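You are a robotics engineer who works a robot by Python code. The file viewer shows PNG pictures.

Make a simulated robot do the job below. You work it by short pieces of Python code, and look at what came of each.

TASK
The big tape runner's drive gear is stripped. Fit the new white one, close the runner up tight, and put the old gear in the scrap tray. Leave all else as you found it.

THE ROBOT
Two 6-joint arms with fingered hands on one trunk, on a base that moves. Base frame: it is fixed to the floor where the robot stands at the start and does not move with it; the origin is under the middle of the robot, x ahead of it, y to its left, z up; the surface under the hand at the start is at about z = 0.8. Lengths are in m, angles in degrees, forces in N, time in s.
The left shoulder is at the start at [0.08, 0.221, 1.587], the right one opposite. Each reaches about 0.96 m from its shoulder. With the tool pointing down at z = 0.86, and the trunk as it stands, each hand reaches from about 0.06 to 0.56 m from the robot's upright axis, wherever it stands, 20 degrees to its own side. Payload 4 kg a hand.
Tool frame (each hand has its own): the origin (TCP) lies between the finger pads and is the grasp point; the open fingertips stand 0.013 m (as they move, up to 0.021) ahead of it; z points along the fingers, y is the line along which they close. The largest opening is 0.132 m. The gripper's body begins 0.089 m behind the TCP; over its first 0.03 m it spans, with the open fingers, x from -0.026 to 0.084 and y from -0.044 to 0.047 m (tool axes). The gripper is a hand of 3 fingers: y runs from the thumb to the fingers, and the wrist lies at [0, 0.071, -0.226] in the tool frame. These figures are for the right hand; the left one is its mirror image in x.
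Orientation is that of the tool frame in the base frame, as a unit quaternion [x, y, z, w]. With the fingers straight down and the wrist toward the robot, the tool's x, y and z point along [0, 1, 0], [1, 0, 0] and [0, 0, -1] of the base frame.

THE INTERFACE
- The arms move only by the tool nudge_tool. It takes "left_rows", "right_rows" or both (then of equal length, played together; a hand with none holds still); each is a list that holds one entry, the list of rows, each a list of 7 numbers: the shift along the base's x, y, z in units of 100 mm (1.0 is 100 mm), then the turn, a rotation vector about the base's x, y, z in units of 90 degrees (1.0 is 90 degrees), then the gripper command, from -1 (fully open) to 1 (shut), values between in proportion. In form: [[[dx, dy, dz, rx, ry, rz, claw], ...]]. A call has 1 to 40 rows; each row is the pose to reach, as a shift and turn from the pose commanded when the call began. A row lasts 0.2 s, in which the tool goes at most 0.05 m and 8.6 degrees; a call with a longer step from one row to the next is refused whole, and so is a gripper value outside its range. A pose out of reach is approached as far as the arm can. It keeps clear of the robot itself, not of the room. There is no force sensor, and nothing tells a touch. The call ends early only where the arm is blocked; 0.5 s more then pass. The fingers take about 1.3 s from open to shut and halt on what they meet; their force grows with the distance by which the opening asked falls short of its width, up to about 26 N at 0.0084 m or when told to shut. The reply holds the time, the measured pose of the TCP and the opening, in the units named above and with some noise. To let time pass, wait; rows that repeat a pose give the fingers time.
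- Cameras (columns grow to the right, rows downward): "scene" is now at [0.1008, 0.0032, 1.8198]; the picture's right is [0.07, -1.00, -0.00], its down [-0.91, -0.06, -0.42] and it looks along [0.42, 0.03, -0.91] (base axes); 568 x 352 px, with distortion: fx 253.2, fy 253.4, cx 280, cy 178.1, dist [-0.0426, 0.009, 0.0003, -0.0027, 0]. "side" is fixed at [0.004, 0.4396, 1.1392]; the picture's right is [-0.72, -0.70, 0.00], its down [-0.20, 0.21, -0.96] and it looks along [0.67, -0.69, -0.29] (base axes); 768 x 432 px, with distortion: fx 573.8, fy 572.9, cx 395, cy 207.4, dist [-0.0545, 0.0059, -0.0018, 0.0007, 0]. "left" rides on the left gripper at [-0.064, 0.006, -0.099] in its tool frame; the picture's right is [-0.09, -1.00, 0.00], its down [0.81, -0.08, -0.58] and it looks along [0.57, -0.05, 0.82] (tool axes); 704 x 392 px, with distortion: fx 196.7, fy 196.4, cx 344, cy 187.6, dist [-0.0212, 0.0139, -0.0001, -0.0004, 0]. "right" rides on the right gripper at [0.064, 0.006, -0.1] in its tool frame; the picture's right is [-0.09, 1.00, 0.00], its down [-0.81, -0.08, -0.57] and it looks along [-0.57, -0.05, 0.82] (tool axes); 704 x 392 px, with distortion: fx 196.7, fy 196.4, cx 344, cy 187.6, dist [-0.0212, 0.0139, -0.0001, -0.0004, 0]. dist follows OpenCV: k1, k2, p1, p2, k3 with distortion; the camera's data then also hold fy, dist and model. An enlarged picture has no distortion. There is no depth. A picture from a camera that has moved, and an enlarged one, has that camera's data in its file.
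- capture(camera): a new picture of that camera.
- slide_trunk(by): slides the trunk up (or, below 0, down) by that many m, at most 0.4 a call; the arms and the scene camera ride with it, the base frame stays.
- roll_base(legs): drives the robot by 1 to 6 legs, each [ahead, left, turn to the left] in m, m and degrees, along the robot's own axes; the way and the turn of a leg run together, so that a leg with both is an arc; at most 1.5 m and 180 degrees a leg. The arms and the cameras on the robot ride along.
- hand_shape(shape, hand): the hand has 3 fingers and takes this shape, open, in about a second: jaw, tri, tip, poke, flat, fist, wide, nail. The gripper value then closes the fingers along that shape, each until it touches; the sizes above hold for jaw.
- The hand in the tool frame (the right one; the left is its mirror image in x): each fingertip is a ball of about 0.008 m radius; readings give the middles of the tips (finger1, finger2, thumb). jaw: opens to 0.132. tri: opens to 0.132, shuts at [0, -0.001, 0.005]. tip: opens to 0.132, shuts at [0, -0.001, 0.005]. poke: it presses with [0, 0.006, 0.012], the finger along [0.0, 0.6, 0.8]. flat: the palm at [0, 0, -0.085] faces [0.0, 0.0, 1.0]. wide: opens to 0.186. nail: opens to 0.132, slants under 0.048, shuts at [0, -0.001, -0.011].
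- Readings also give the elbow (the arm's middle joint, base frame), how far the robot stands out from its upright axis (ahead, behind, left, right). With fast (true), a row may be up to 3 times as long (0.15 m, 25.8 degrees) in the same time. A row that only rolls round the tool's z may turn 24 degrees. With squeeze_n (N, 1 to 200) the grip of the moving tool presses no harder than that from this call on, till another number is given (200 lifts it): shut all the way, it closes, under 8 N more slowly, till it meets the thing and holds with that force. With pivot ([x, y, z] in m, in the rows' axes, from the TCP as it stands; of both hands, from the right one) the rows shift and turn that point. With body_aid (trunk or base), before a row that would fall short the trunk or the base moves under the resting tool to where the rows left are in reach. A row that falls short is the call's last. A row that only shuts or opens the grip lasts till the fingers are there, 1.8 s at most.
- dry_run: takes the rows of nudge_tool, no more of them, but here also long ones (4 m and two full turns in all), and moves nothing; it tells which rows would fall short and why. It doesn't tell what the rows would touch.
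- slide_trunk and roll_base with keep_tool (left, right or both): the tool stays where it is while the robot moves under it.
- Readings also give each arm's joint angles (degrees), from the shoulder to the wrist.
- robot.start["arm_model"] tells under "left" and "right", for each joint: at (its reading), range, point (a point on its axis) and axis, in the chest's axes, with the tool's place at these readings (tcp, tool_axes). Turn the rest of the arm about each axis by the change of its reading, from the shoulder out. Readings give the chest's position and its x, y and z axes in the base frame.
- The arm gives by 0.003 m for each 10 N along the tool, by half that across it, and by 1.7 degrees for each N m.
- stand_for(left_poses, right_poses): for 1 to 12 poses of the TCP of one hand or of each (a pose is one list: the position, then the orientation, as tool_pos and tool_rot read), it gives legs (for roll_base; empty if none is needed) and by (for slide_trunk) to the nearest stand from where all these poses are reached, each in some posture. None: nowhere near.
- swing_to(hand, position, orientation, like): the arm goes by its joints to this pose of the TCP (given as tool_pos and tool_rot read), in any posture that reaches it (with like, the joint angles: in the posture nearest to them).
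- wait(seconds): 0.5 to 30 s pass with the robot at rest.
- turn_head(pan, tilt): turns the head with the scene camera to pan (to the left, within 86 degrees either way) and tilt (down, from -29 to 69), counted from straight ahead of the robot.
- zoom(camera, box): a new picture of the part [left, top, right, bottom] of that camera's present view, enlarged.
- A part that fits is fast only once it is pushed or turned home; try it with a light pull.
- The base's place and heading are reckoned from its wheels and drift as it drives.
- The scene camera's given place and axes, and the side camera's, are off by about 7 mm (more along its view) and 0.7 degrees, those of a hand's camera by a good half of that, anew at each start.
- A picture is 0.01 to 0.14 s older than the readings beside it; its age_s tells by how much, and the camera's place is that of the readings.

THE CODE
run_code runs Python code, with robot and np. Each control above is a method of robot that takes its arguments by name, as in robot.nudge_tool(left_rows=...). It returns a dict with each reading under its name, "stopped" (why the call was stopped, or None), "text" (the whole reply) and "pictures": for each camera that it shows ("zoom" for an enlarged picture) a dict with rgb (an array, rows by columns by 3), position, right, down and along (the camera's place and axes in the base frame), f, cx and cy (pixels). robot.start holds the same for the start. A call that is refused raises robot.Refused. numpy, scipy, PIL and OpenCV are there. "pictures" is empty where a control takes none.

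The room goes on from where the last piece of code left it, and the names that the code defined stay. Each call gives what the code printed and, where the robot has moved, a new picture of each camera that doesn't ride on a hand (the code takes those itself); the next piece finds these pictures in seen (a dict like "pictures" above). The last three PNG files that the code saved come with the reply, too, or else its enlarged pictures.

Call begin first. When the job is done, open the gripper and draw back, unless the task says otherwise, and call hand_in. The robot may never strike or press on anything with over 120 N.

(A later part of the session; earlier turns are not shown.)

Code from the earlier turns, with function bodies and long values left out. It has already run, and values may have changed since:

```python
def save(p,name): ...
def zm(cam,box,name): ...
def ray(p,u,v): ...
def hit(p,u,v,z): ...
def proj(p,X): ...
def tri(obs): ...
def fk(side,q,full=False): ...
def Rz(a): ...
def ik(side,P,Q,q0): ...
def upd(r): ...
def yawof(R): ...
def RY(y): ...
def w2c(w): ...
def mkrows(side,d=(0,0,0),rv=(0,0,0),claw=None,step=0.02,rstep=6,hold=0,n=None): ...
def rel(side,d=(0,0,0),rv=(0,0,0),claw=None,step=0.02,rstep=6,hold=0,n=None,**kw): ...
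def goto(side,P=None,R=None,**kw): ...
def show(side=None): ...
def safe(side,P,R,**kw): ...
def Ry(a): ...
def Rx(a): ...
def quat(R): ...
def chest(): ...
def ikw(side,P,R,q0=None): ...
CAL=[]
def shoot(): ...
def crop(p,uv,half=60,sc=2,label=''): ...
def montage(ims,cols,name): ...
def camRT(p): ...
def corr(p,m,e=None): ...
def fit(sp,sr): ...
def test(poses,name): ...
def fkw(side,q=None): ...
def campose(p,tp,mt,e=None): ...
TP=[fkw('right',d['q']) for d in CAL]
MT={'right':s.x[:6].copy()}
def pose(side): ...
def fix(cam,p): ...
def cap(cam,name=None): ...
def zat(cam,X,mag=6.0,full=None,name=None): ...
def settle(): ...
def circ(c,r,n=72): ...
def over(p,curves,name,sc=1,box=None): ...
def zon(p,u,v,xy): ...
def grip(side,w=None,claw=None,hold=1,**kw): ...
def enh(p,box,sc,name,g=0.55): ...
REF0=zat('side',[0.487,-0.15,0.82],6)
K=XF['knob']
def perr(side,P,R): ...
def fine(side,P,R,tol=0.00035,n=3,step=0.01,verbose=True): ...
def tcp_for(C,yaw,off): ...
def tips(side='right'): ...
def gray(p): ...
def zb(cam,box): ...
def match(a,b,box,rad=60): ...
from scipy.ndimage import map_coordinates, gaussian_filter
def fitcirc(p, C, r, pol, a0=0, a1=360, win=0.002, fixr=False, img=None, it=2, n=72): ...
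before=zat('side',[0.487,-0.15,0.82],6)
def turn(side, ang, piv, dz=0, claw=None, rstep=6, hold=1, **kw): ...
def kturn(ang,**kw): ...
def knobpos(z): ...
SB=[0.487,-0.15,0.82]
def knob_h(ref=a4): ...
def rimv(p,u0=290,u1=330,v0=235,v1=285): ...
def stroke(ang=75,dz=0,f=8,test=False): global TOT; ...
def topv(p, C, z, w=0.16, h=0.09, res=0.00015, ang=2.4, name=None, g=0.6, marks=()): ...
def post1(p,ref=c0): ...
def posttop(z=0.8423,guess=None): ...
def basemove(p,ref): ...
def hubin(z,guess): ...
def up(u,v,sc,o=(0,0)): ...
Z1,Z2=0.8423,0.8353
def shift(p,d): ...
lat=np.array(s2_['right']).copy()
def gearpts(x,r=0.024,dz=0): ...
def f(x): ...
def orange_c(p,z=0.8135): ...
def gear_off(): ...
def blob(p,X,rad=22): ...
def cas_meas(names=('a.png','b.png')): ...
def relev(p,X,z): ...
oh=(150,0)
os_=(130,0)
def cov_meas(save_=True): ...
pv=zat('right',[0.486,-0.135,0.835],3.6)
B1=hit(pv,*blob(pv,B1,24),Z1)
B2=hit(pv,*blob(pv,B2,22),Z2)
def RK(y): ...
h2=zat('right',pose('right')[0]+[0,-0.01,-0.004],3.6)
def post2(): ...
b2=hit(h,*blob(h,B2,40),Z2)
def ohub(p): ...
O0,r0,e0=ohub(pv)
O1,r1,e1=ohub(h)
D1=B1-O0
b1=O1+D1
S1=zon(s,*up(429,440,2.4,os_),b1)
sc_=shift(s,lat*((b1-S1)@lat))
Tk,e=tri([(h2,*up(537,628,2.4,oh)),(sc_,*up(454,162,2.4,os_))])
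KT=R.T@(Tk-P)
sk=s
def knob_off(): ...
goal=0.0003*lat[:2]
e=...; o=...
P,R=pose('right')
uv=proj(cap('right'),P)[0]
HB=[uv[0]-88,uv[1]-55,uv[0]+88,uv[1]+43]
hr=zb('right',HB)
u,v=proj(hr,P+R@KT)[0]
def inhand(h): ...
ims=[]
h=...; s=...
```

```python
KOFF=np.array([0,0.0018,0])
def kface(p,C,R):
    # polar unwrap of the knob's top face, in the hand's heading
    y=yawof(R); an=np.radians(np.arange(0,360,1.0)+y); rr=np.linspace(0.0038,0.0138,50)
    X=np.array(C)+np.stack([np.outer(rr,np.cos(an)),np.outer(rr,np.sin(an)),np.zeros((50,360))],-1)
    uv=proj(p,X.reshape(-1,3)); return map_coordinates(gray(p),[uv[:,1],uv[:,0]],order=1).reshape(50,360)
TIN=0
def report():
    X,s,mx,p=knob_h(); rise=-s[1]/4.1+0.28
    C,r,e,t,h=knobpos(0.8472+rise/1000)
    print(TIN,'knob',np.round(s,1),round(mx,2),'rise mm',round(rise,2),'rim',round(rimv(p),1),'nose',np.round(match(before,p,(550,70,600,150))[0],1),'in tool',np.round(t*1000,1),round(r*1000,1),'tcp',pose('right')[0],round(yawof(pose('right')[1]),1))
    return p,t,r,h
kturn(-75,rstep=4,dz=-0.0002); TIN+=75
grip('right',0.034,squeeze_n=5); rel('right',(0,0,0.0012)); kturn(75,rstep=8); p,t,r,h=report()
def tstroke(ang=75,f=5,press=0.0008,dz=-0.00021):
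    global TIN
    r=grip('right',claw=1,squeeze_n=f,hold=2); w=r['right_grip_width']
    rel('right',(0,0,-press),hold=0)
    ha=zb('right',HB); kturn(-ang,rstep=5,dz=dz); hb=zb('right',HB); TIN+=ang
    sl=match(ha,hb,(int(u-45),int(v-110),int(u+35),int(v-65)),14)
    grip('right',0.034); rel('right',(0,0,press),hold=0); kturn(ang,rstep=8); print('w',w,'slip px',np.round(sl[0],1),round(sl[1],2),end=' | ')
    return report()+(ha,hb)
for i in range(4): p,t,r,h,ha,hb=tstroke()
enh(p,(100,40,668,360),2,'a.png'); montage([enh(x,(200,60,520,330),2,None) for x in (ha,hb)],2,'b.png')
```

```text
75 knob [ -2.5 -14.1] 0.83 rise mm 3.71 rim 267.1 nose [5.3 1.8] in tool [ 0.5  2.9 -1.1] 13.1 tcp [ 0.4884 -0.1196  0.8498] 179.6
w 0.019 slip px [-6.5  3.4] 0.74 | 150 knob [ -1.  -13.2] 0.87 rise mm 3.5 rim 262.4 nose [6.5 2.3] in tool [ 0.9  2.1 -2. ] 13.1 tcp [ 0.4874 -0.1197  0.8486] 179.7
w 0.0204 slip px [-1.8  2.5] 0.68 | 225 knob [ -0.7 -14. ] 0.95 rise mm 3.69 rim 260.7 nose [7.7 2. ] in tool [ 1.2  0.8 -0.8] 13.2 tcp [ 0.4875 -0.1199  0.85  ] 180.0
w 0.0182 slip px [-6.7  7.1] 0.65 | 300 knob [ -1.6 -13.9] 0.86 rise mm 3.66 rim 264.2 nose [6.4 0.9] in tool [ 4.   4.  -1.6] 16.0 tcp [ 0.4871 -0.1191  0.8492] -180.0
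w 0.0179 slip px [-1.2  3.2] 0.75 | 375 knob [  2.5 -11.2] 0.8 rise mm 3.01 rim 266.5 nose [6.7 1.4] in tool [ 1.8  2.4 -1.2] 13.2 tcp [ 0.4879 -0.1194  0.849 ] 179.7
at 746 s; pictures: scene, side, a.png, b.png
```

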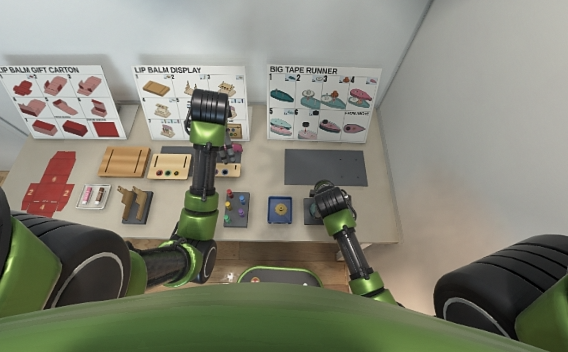

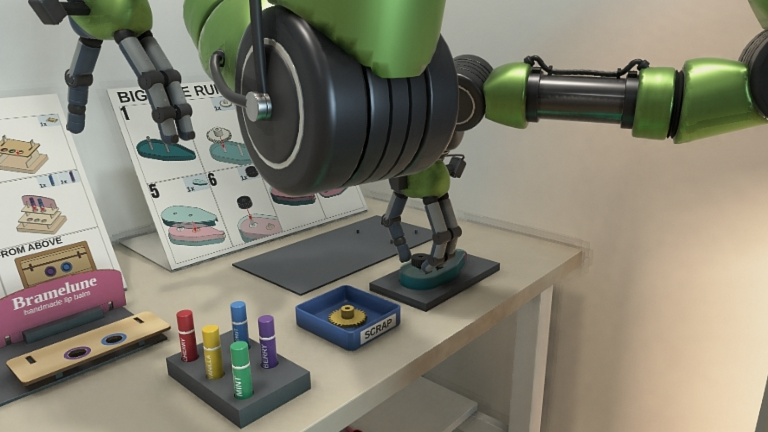

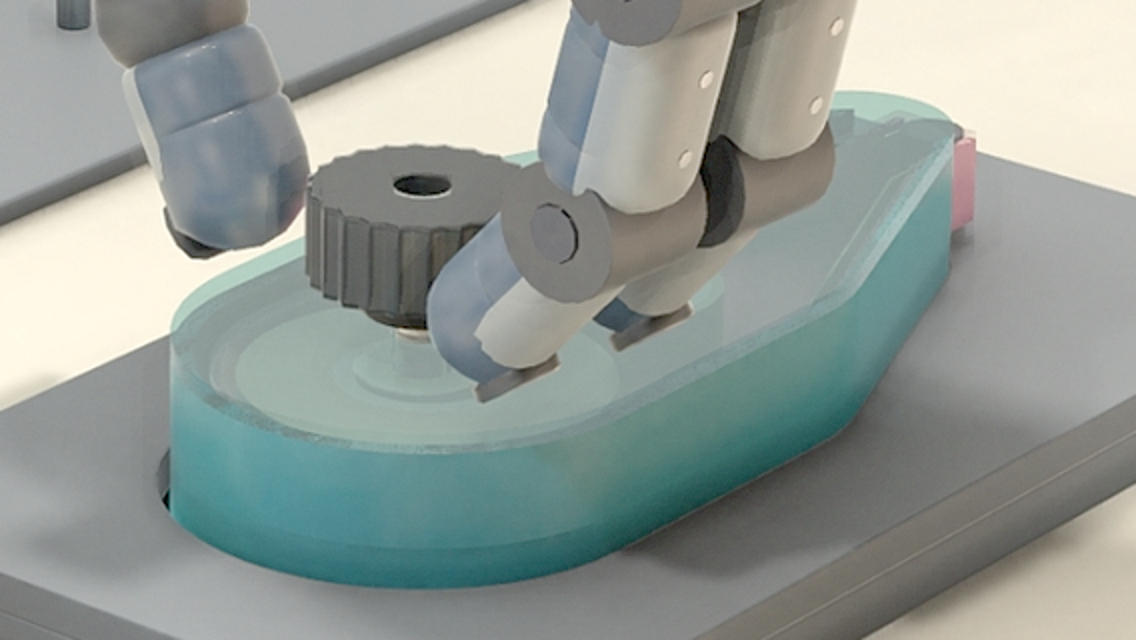

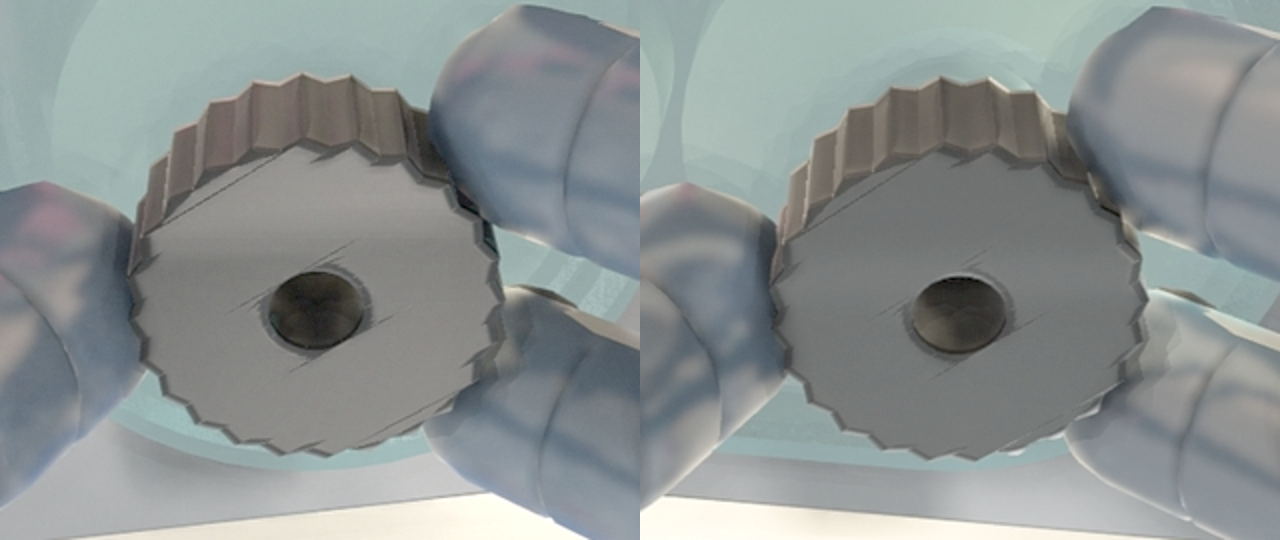

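```python
rel('right',(-0.0003,-0.0007,0.0003),hold=1)
for i in range(10): p,t,r,h,ha,hb=tstroke()
enh(p,(100,40,668,360),2,'a.png'); montage([enh(x,(200,60,520,330),2,None) for x in (ha,hb)],2,'b.png')
```

```text
w 0.0187 slip px [-3.1  3. ] 0.76 | 450 knob [ 0.2 -9.9] 0.92 rise mm 2.69 rim 267.2 nose [6.1 2. ] in tool [-0.6  1.8 -0.7] 13.1 tcp [ 0.4875 -0.1207  0.8491] 179.9
w 0.019 slip px [-4.2  2.2] 0.88 | 525 knob [ -2.3 -10. ] 0.91 rise mm 2.72 rim 261.5 nose [5.9 1.9] in tool [ 0.2  1.5 -1.4] 13.2 tcp [ 0.4882 -0.1191  0.8485] 179.9
w 0.0198 slip px [-4.3 -1.2] 0.74 | 600 knob [ 1.7 -8.2] 0.97 rise mm 2.27 rim 262.5 nose [5.9 2. ] in tool [-0.6  1.6 -1.8] 13.1 tcp [ 0.4869 -0.121   0.8476] 179.5
w 0.0188 slip px [-6.6  0.7] 0.91 | 675 knob [ 1.4 -8.1] 0.94 rise mm 2.26 rim 265.2 nose [4.3 1.1] in tool [-1.2  1.5 -0.9] 13.2 tcp [ 0.4879 -0.1212  0.8485] 179.7
w 0.0181 slip px [5.8 0.8] 0.87 | 750 knob [-2.6 -7.8] 0.94 rise mm 2.18 rim 264.3 nose [6.4 1.7] in tool [ 0.   1.4 -0.4] 13.2 tcp [ 0.4884 -0.1199  0.8489] 179.9
w 0.0199 slip px [-9.2  7.4] 0.67 | 825 knob [-0.5 -6. ] 0.89 rise mm 1.75 rim 265.3 nose [5.5 1.8] in tool [-0.4  2.5 -1.4] 13.1 tcp [ 0.4882 -0.1205  0.8476] 179.9
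w 0.0214 slip px [-0.3  0.4] 0.9 | 900 knob [-1.5 -6.8] 0.94 rise mm 1.94 rim 259.8 nose [3.  0.8] in tool [ 0.5  1.3 -1.6] 13.0 tcp [ 0.4875 -0.1203  0.8475] 179.9
w 0.019 slip px [ 3.  -3.7] 0.83 | 975 knob [ 0.1 -4.8] 0.97 rise mm 1.44 rim 266.4 nose [-0.8  0. ] in tool [-0.1  1.3 -1.3] 13.1 tcp [ 0.4867 -0.1203  0.8473] 179.9
w 0.0184 slip px [ 3.9 -3.1] 0.88 | 1050 knob [-2.4 -4.2] 0.94 rise mm 1.31 rim 265.5 nose [-4.2 -1.1] in tool [-0.7  1.3 -2.3] 13.1 tcp [ 0.4873 -0.1209  0.8461] 179.9
w 0.0222 slip px [-14.    6.9] 0.81 | 1125 knob [ 1.6 -5.8] 0.94 rise mm 1.69 rim 258.8 nose [ 0.9 -0.8] in tool [ 1.   1.4 -1.7] 13.1 tcp [ 0.488  -0.1208  0.8472] 180.0
at 850 s; pictures: scene, side, a.png, b.png
```

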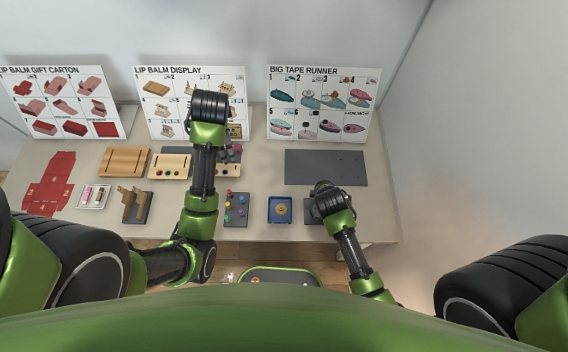

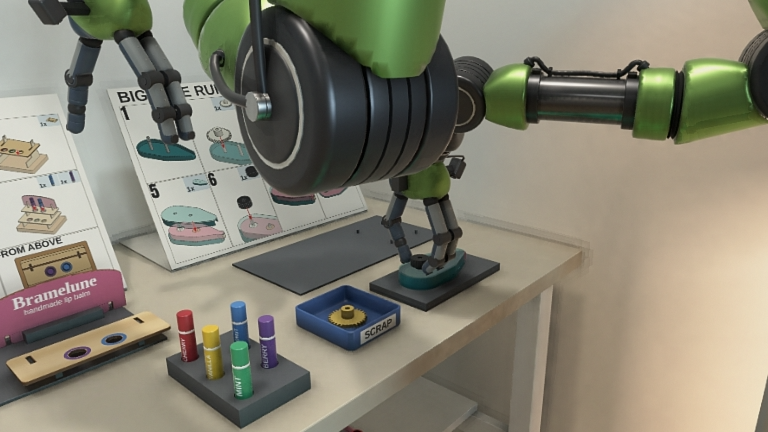

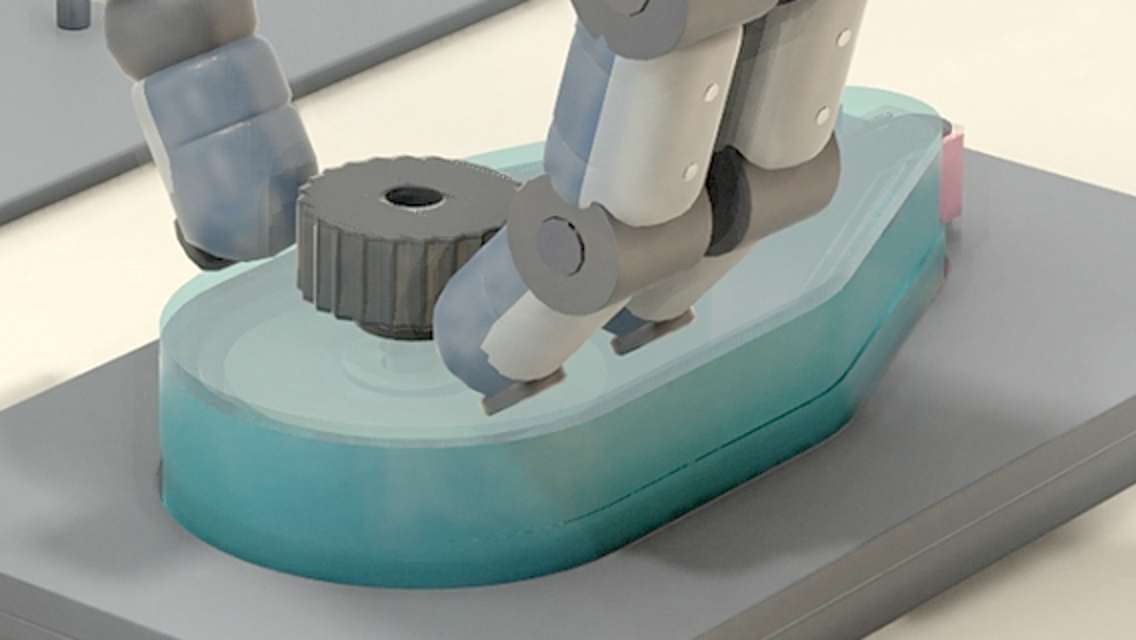

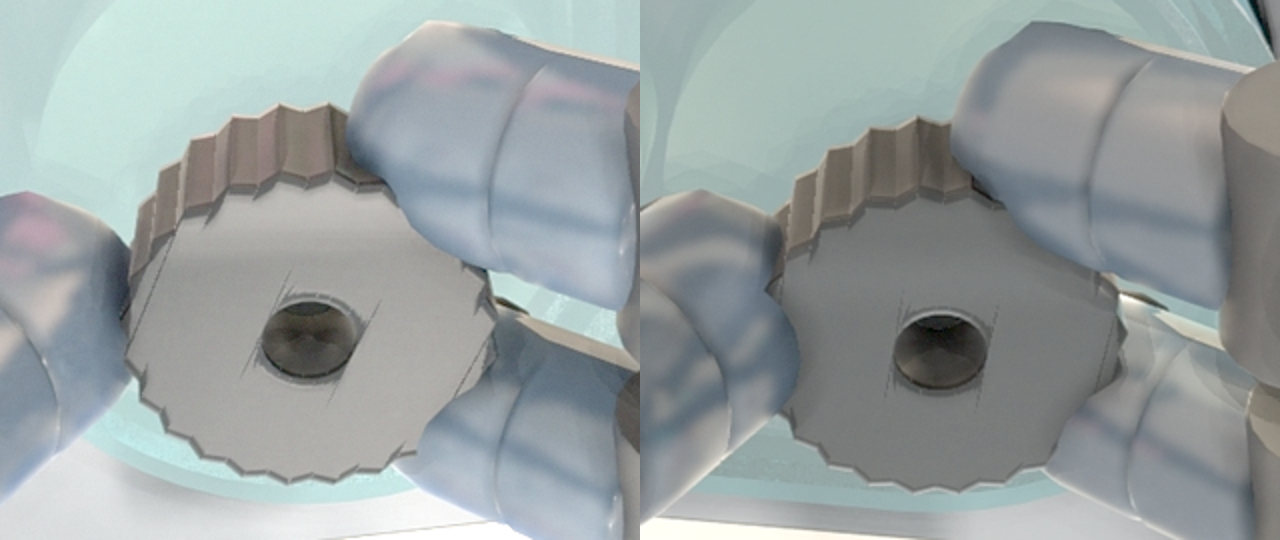

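```python
SAVE=pose('right')
rel('right',(0,0,0.04),step=0.008); settle()
s=zat('side',SB,6); h=zat('right',[0.486,-0.15,0.83],2.2)
montage([enh(REF0,(150,60,630,340),2.4,None,0.7),enh(s,(150,60,630,340),2.4,None,0.7)],1,'a.png'); enh(h,(150,0,560,390),2.4,'b.png',0.7)
print('post2',match(REF0,s,(385,138,420,165),15),'nose',match(REF0,s,(520,75,600,150),15),'knob',match(REF0,s,(245,118,370,165),15))
```

```text
post2 (array([-0.0519, -1.2145], dtype=float32), 0.9652462005615234) nose (array([-1.4865, -0.9716], dtype=float32), 0.9570854306221008) knob (array([-0.8641, -6.2525], dtype=float32), 0.9014314413070679)
at 852 s; pictures: scene, side, a.png, b.png
```

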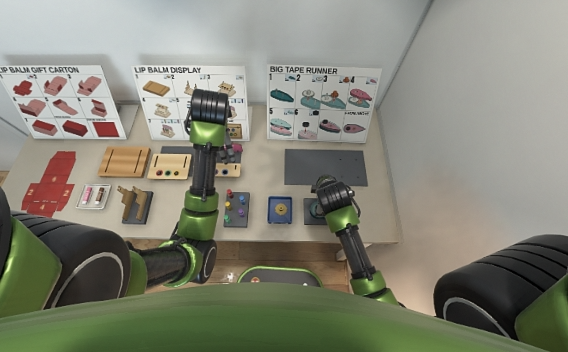

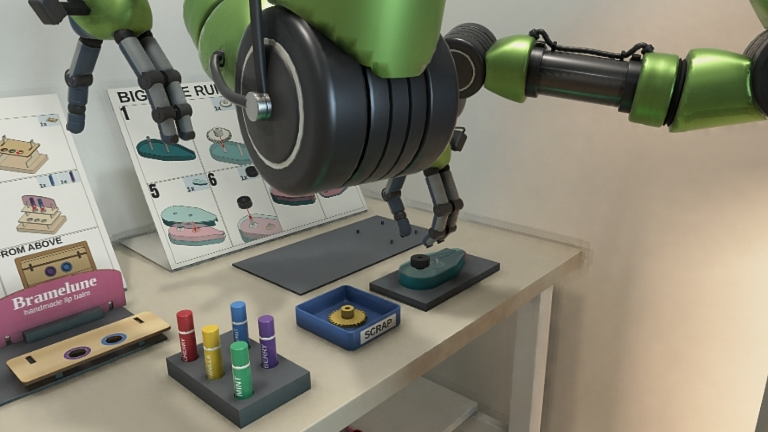

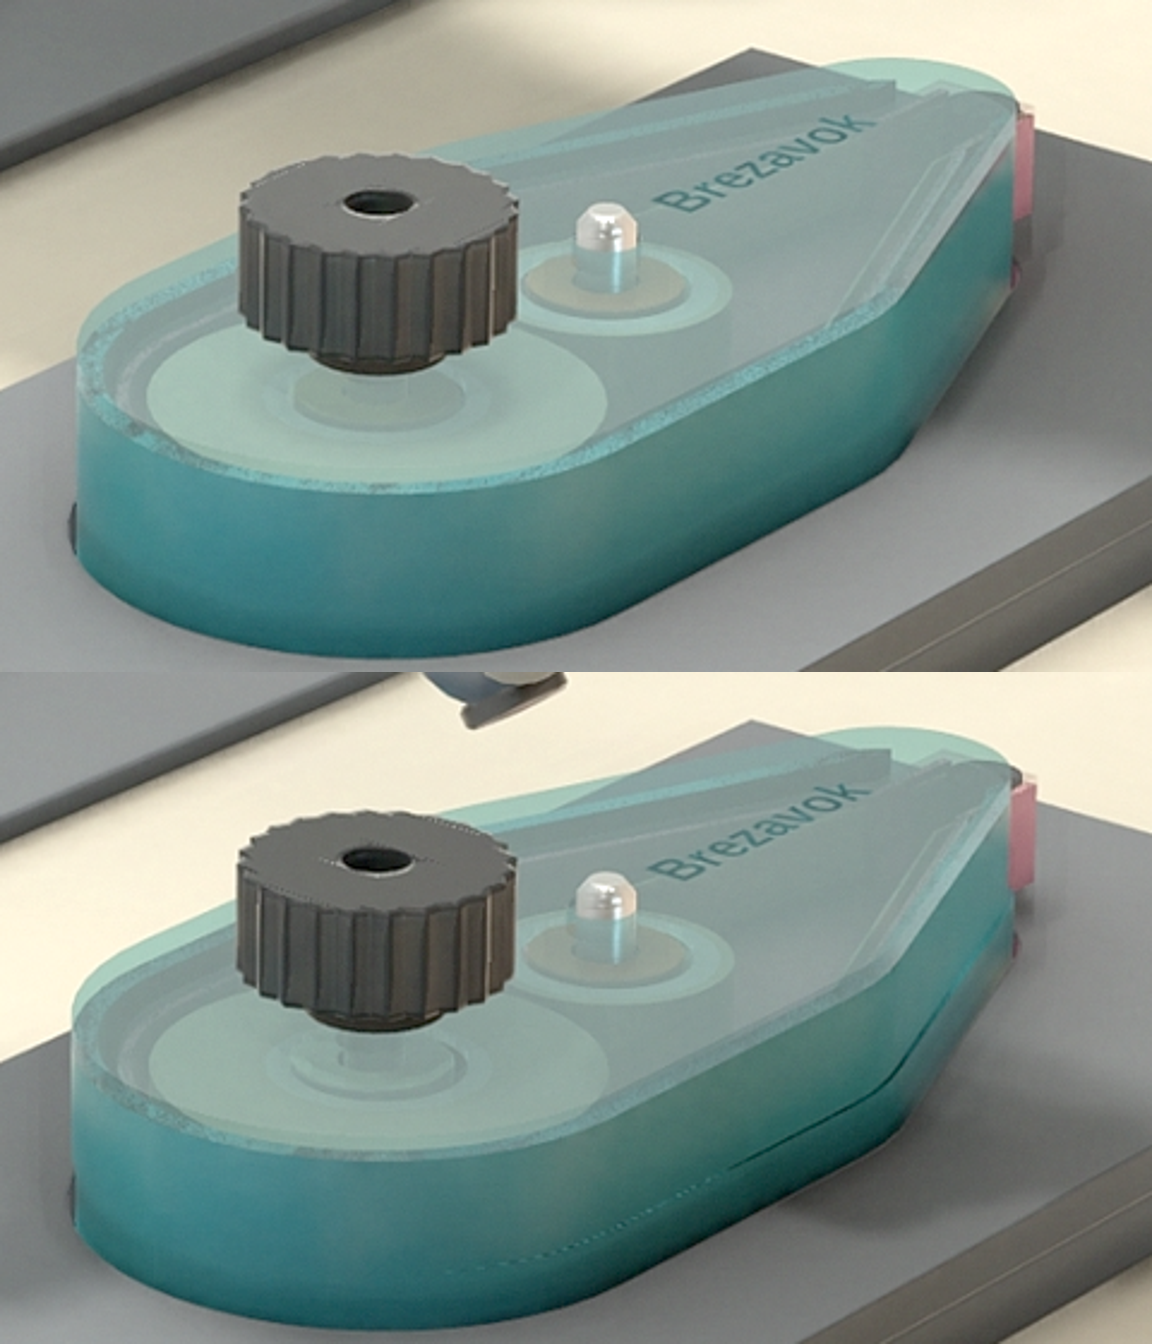

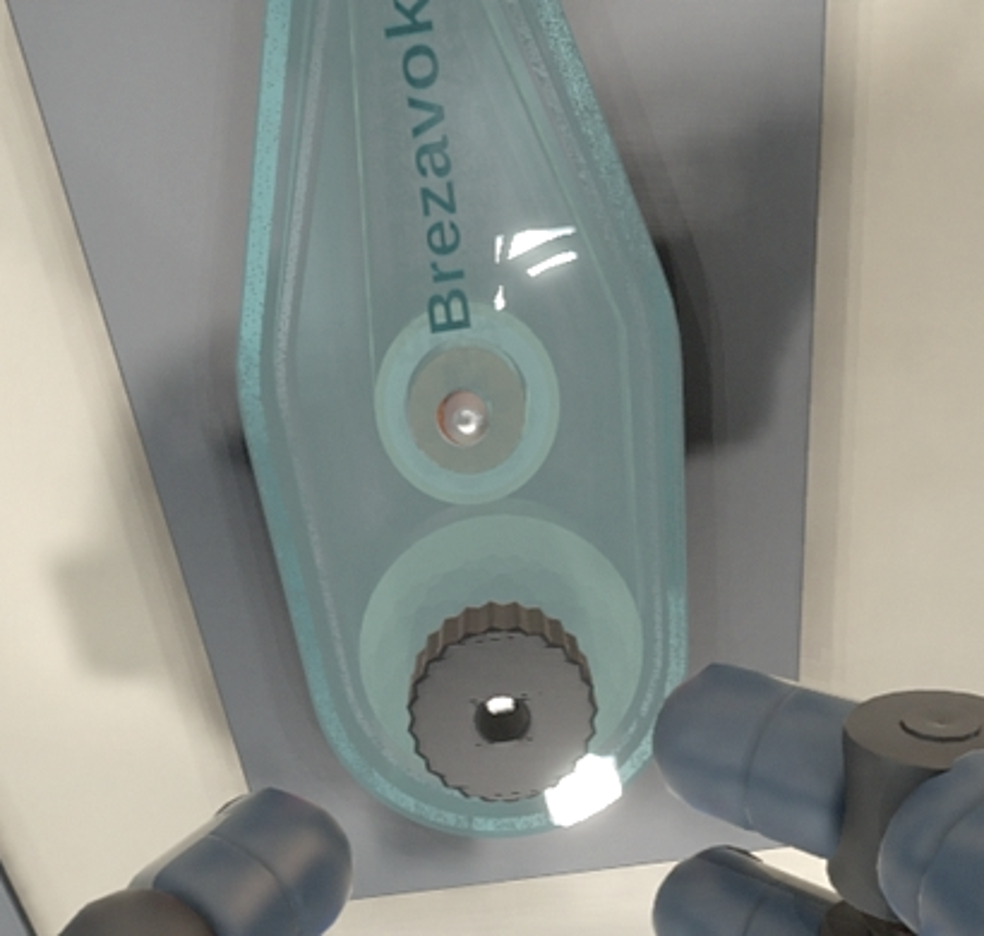

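```python
fine('right',SAVE[0]+[-0.0003,0,0.0008],SAVE[1],n=1,step=0.005)
ims=[]
for i in range(5):
    p,t,r,h,ha,hb=tstroke(f=6,press=0.0004,dz=-0.00015); ims+=[enh(x,(230,90,490,330),1.3,None) for x in (ha,hb)]
enh(p,(100,40,668,360),2,'a.png'); montage(ims[0::2]+ims[1::2],5,'b.png')
```

```text
fine [ 0.03 -0.51 -0.9   0.13] [-0.43  0.01 -0.4   0.06]
w 0.0203 slip px [-3.5  4.1] 0.63 | 1200 knob [ 6.2 -4.2] 0.97 rise mm 1.3 rim 264.2 nose [ 3.  -0.4] in tool [-0.2  1.5 -0.6] 13.0 tcp [ 0.4869 -0.1219  0.8478] 179.9
w 0.0207 slip px [1.1 1.6] 0.75 | 1275 knob [ 2.3 -4.4] 0.95 rise mm 1.35 rim 263.1 nose [ 3.2 -0.3] in tool [ 0.   0.9 -1. ] 13.0 tcp [ 0.4879 -0.1214  0.8475] -180.0
w 0.0184 slip px [-5.3  1.4] 0.76 | 1350 knob [ 0.  -3.2] 0.95 rise mm 1.06 rim 263.3 nose [ 2.8 -0.1] in tool [ 0.6  1.3 -0.7] 13.1 tcp [ 0.488  -0.1208  0.8475] 179.8
w 0.0203 slip px [-8.3 14. ] 0.52 | 1425 knob [ 1.3 -2.7] 0.96 rise mm 0.93 rim 258.6 nose [ 2.2 -0.5] in tool [-0.6  1.5 -0.2] 13.1 tcp [ 0.4885 -0.1221  0.8479] 179.8
w 0.0187 slip px [1.3 5.4] 0.72 | 1500 knob [ 1.9 -0.8] 0.92 rise mm 0.48 rim 265.0 nose [3.9 1. ] in tool [-0.8  1.2  0.4] 13.1 tcp [ 0.4881 -0.1205  0.8481] 179.9
at 906 s; pictures: scene, side, a.png, b.png
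```

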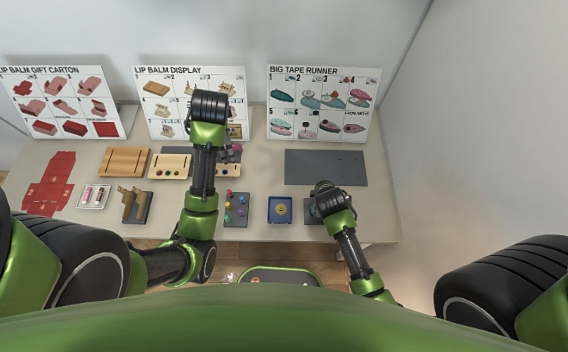

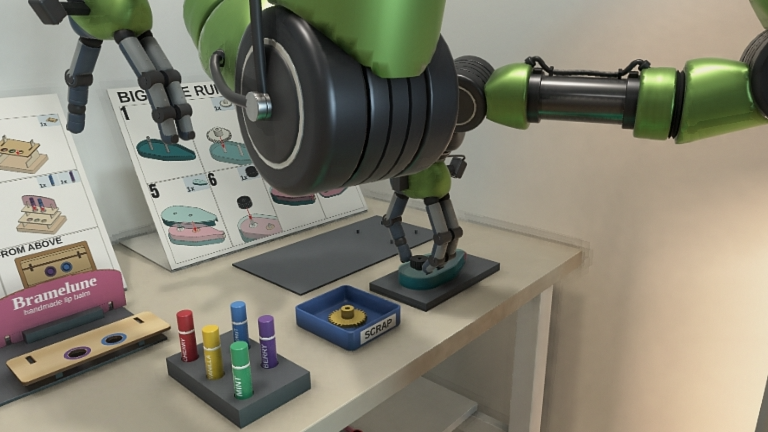

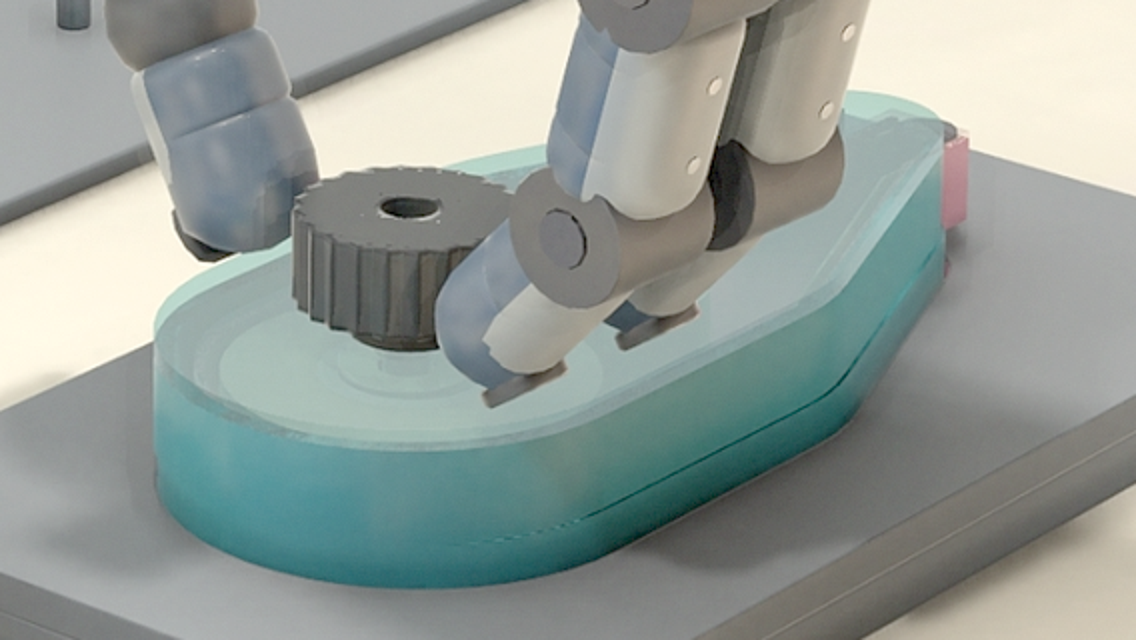

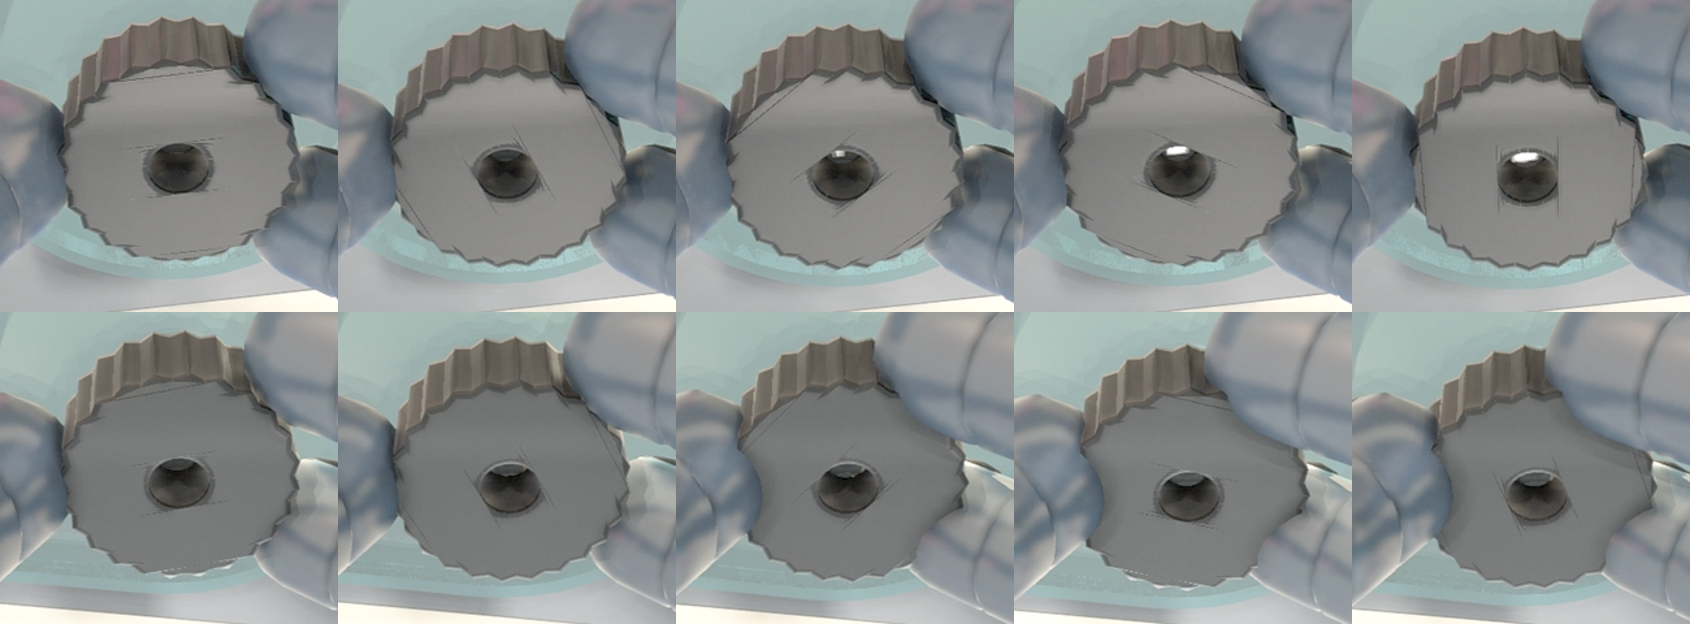

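```python
def ktop(h,z=0.8474):
    P,R=pose('right'); C=P+R@KOFF; return topv(h,C,z,w=0.034,h=0.034,res=0.0001,ang=0,g=0.7)
ims=[ktop(h)]; pr_=[]
for i in range(2):
    p,t,r,h,ha,hb=tstroke(f=12,press=0.0008,dz=-0.0001); ims.append(ktop(h)); pr_+=[enh(x,(230,90,490,330),1.3,None) for x in (ha,hb)]
enh(p,(100,40,668,360),2,'a.png'); montage(ims,3,'b.png'); montage(pr_,4,'c.png'); print('holder',match(before,p,(600,150,760,300)))
```

```text
w 0.019 slip px [-11.    9.6] 0.62 | 1575 knob [ 2.3 -1.3] 0.9 rise mm 0.59 rim 263.5 nose [7.  1.3] in tool [-0.5  0.5  0.6] 13.1 tcp [ 0.4875 -0.1217  0.8484] 179.8
w 0.0199 slip px [5.3 8.4] 0.74 | 1650 knob [ 2.  -1.3] 0.95 rise mm 0.6 rim 263.1 nose [5.9 0.5] in tool [0.3 0.9 0.3] 13.1 tcp [ 0.4874 -0.1213  0.8481] 179.9
holder (array([ 0.0405, -0.0599], dtype=float32), 0.9802697896957397)
at 926 s; pictures: scene, side, a.png, b.png, c.png
```

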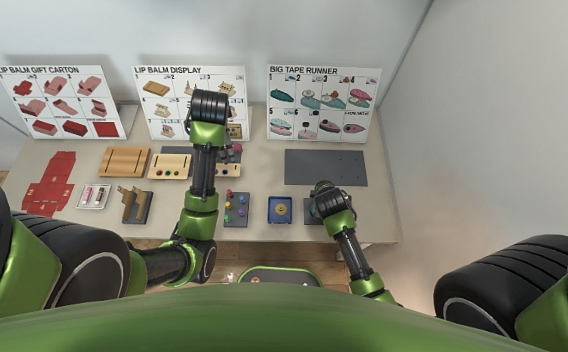

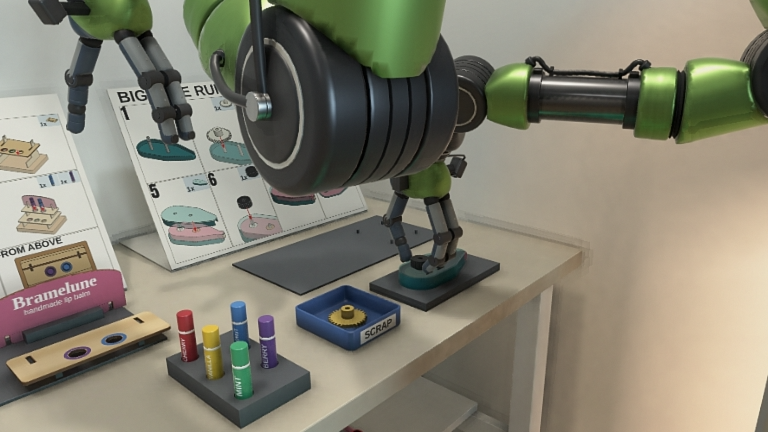

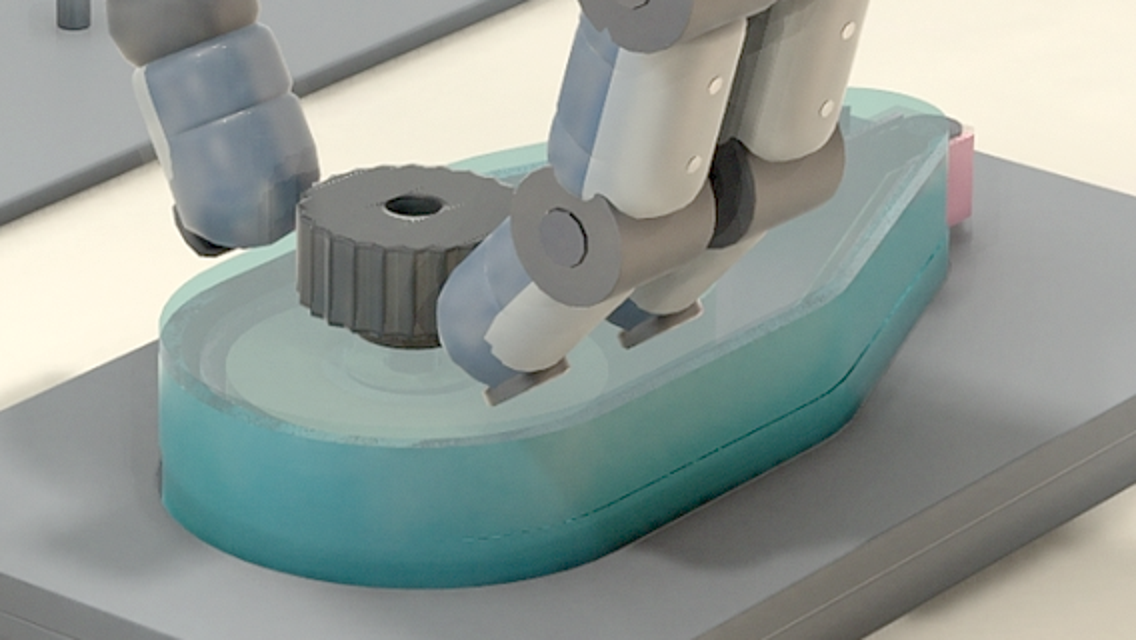

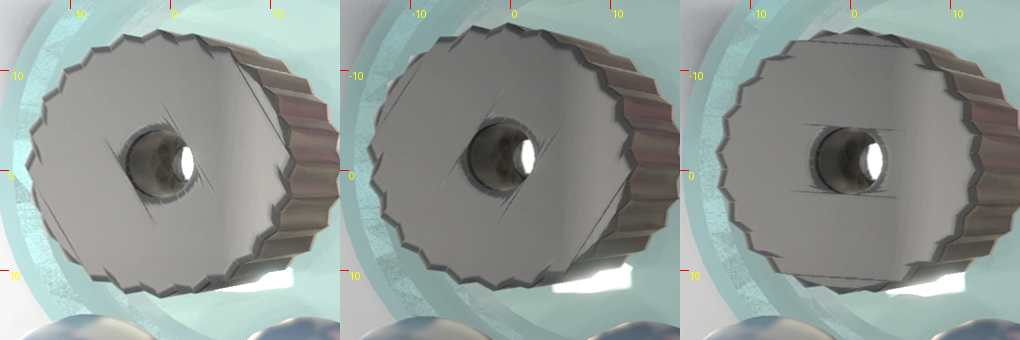

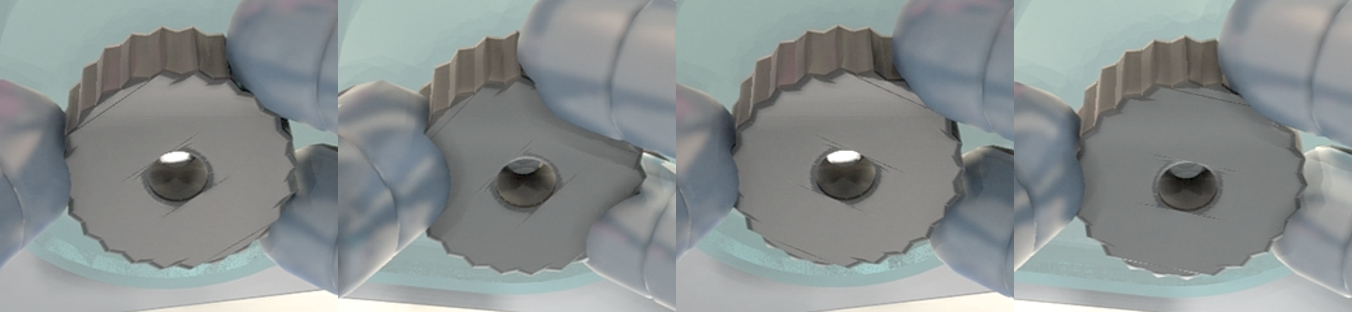

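```python
def kangle(h,z=0.8473):
    P,R=pose('right'); C0=P+R@KOFF; C0[2]=z; y=yawof(R)
    C,r,e=fitcirc(h,C0,0.0131,1,y-190,y+5)
    g=gray(h); hp=gaussian_filter(g,2.0)-gaussian_filter(g,0.6); sc=[]
    ths=np.arange(0,180,1.0); t1=np.r_[np.linspace(-0.005,-0.0025,15),np.linspace(0.0025,0.005,15)]; t2=np.linspace(-0.004,0.004,30)
    for th in np.radians(ths):
        d=np.array([np.cos(th),np.sin(th),0]); n=np.array([-d[1],d[0],0]); tot=0
        for tt,offs in ((t1,np.arange(0.0028,0.0041,0.0001)),(t2,np.arange(0.0108,0.0121,0.0001))):
            for sg in (1,-1):
                X=C+tt[None,:,None]*d+sg*offs[:,None,None]*n; uv=proj(h,X.reshape(-1,3))
                tot+=np.clip(map_coordinates(hp,[uv[:,1],uv[:,0]],order=1),-3,3).reshape(len(offs),-1).mean(1).max()
        sc.append(tot)
    return ths[int(np.argmax(sc))]
a0=kangle(h); print(a0); ims=[ktop(h)]; pr_=[]
for i in range(3):
    p,t,r,h,ha,hb=tstroke(ang=60,f=12,press=0.0008,dz=-0.00005); a1=kangle(h); d=(a0-a1+20)%180-20; print('   marks',a1,'turned',d); a0=a1
    ims.append(ktop(h)); pr_+=[enh(x,(230,90,490,330),1.3,None) for x in (ha,hb)]
    if d<30: break
enh(p,(100,40,668,360),2,'a.png'); montage(ims,4,'b.png'); montage(pr_,4,'c.png'); print('holder',match(before,p,(600,150,760,300)))
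```

```text
86.0
w 0.0191 slip px [ 14.  -11.7] 0.19 | 1710 knob [ 1.9 -0. ] 0.93 rise mm 0.28 rim 260.7 nose [5.  1.1] in tool [-1.2  1.1 -0.3] 13.1 tcp [ 0.4876 -0.1217  0.8471] 179.8
   marks 64.0 turned 22.0
holder (array([ 0.0559, -0.0555], dtype=float32), 0.9781281352043152)
at 935 s; pictures: scene, side, a.png, b.png, c.png
```

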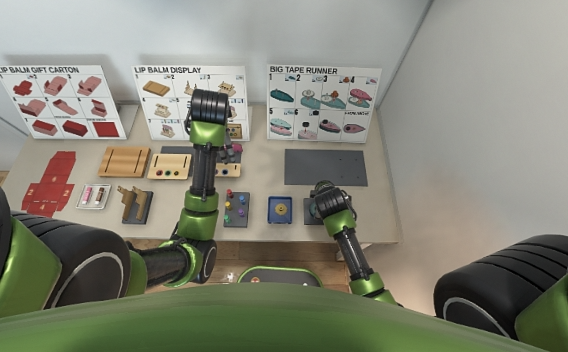

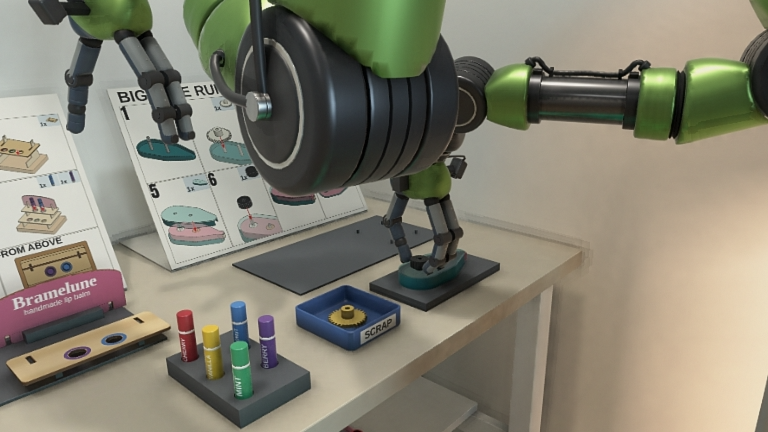

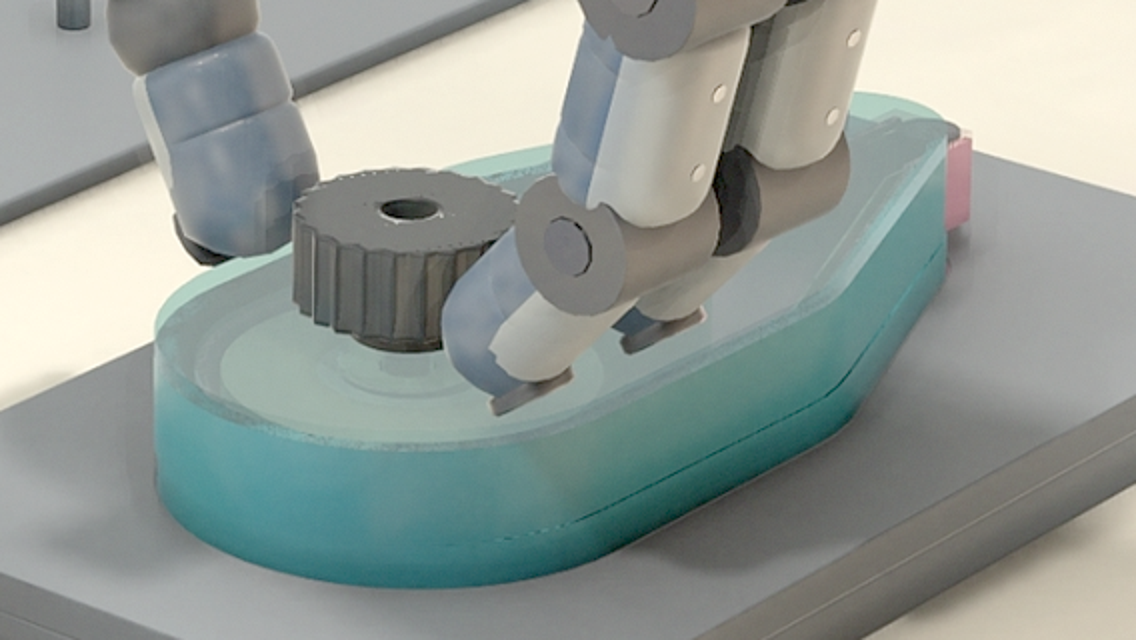

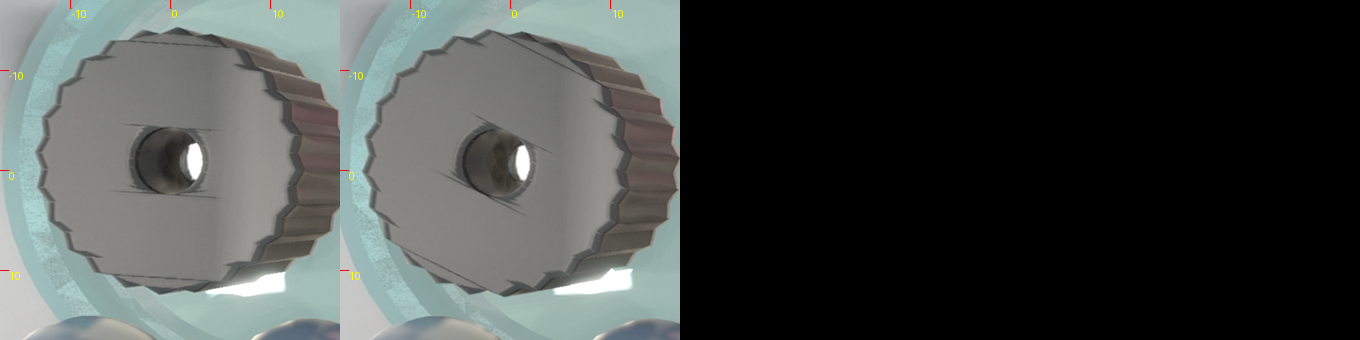

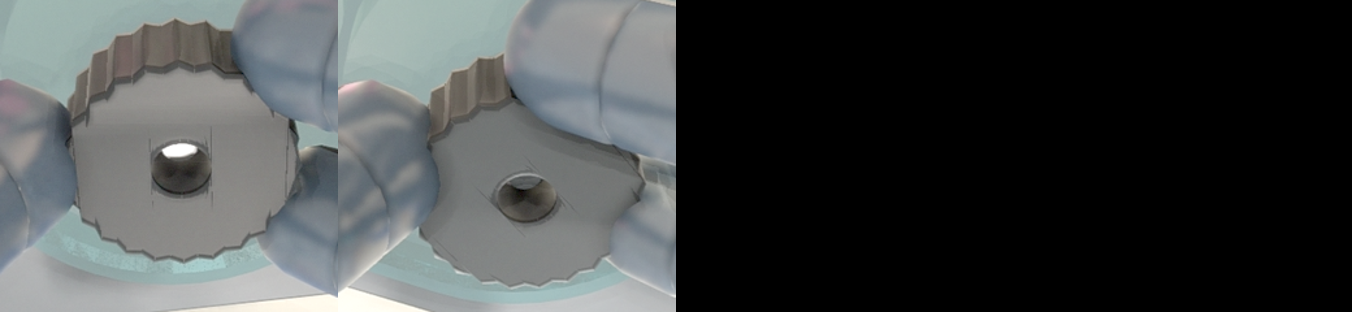

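```python
rel('right',(0,0.0006,0.0005),hold=1)
ims=[ktop(h)]; pr_=[]
p,t,r,h,ha,hb=tstroke(ang=30,f=20,press=0.0012,dz=0); a1=kangle(h); d=(a0-a1+20)%180-20; print('   marks',a1,'turned',d); a0=a1
ims.append(ktop(h)); pr_+=[enh(x,(230,90,490,330),1.3,None) for x in (ha,hb)]
ims.append(topv(campose(CAL[1]['z']['knob'],TP[1],MT['right']),K,0.8472,w=0.034,h=0.034,res=0.0001,ang=0,g=0.7))
enh(p,(100,40,668,360),2,'a.png'); montage(ims,3,'b.png'); montage(pr_,2,'c.png'); print('holder',match(before,p,(600,150,760,300)))
```

```text
w 0.0159 slip px [14 14] 0.26 | 1740 knob [5.5 1. ] 0.94 rise mm 0.03 rim 265.7 nose [6. 1.] in tool [-1.   2.2  1.1] 13.1 tcp [ 0.4878 -0.1224  0.8483] 179.9
   marks 20.0 turned 44.0
holder (array([ 0.0671, -0.0542], dtype=float32), 0.9763541221618652)
at 943 s; pictures: scene, side, a.png, b.png, c.png
```

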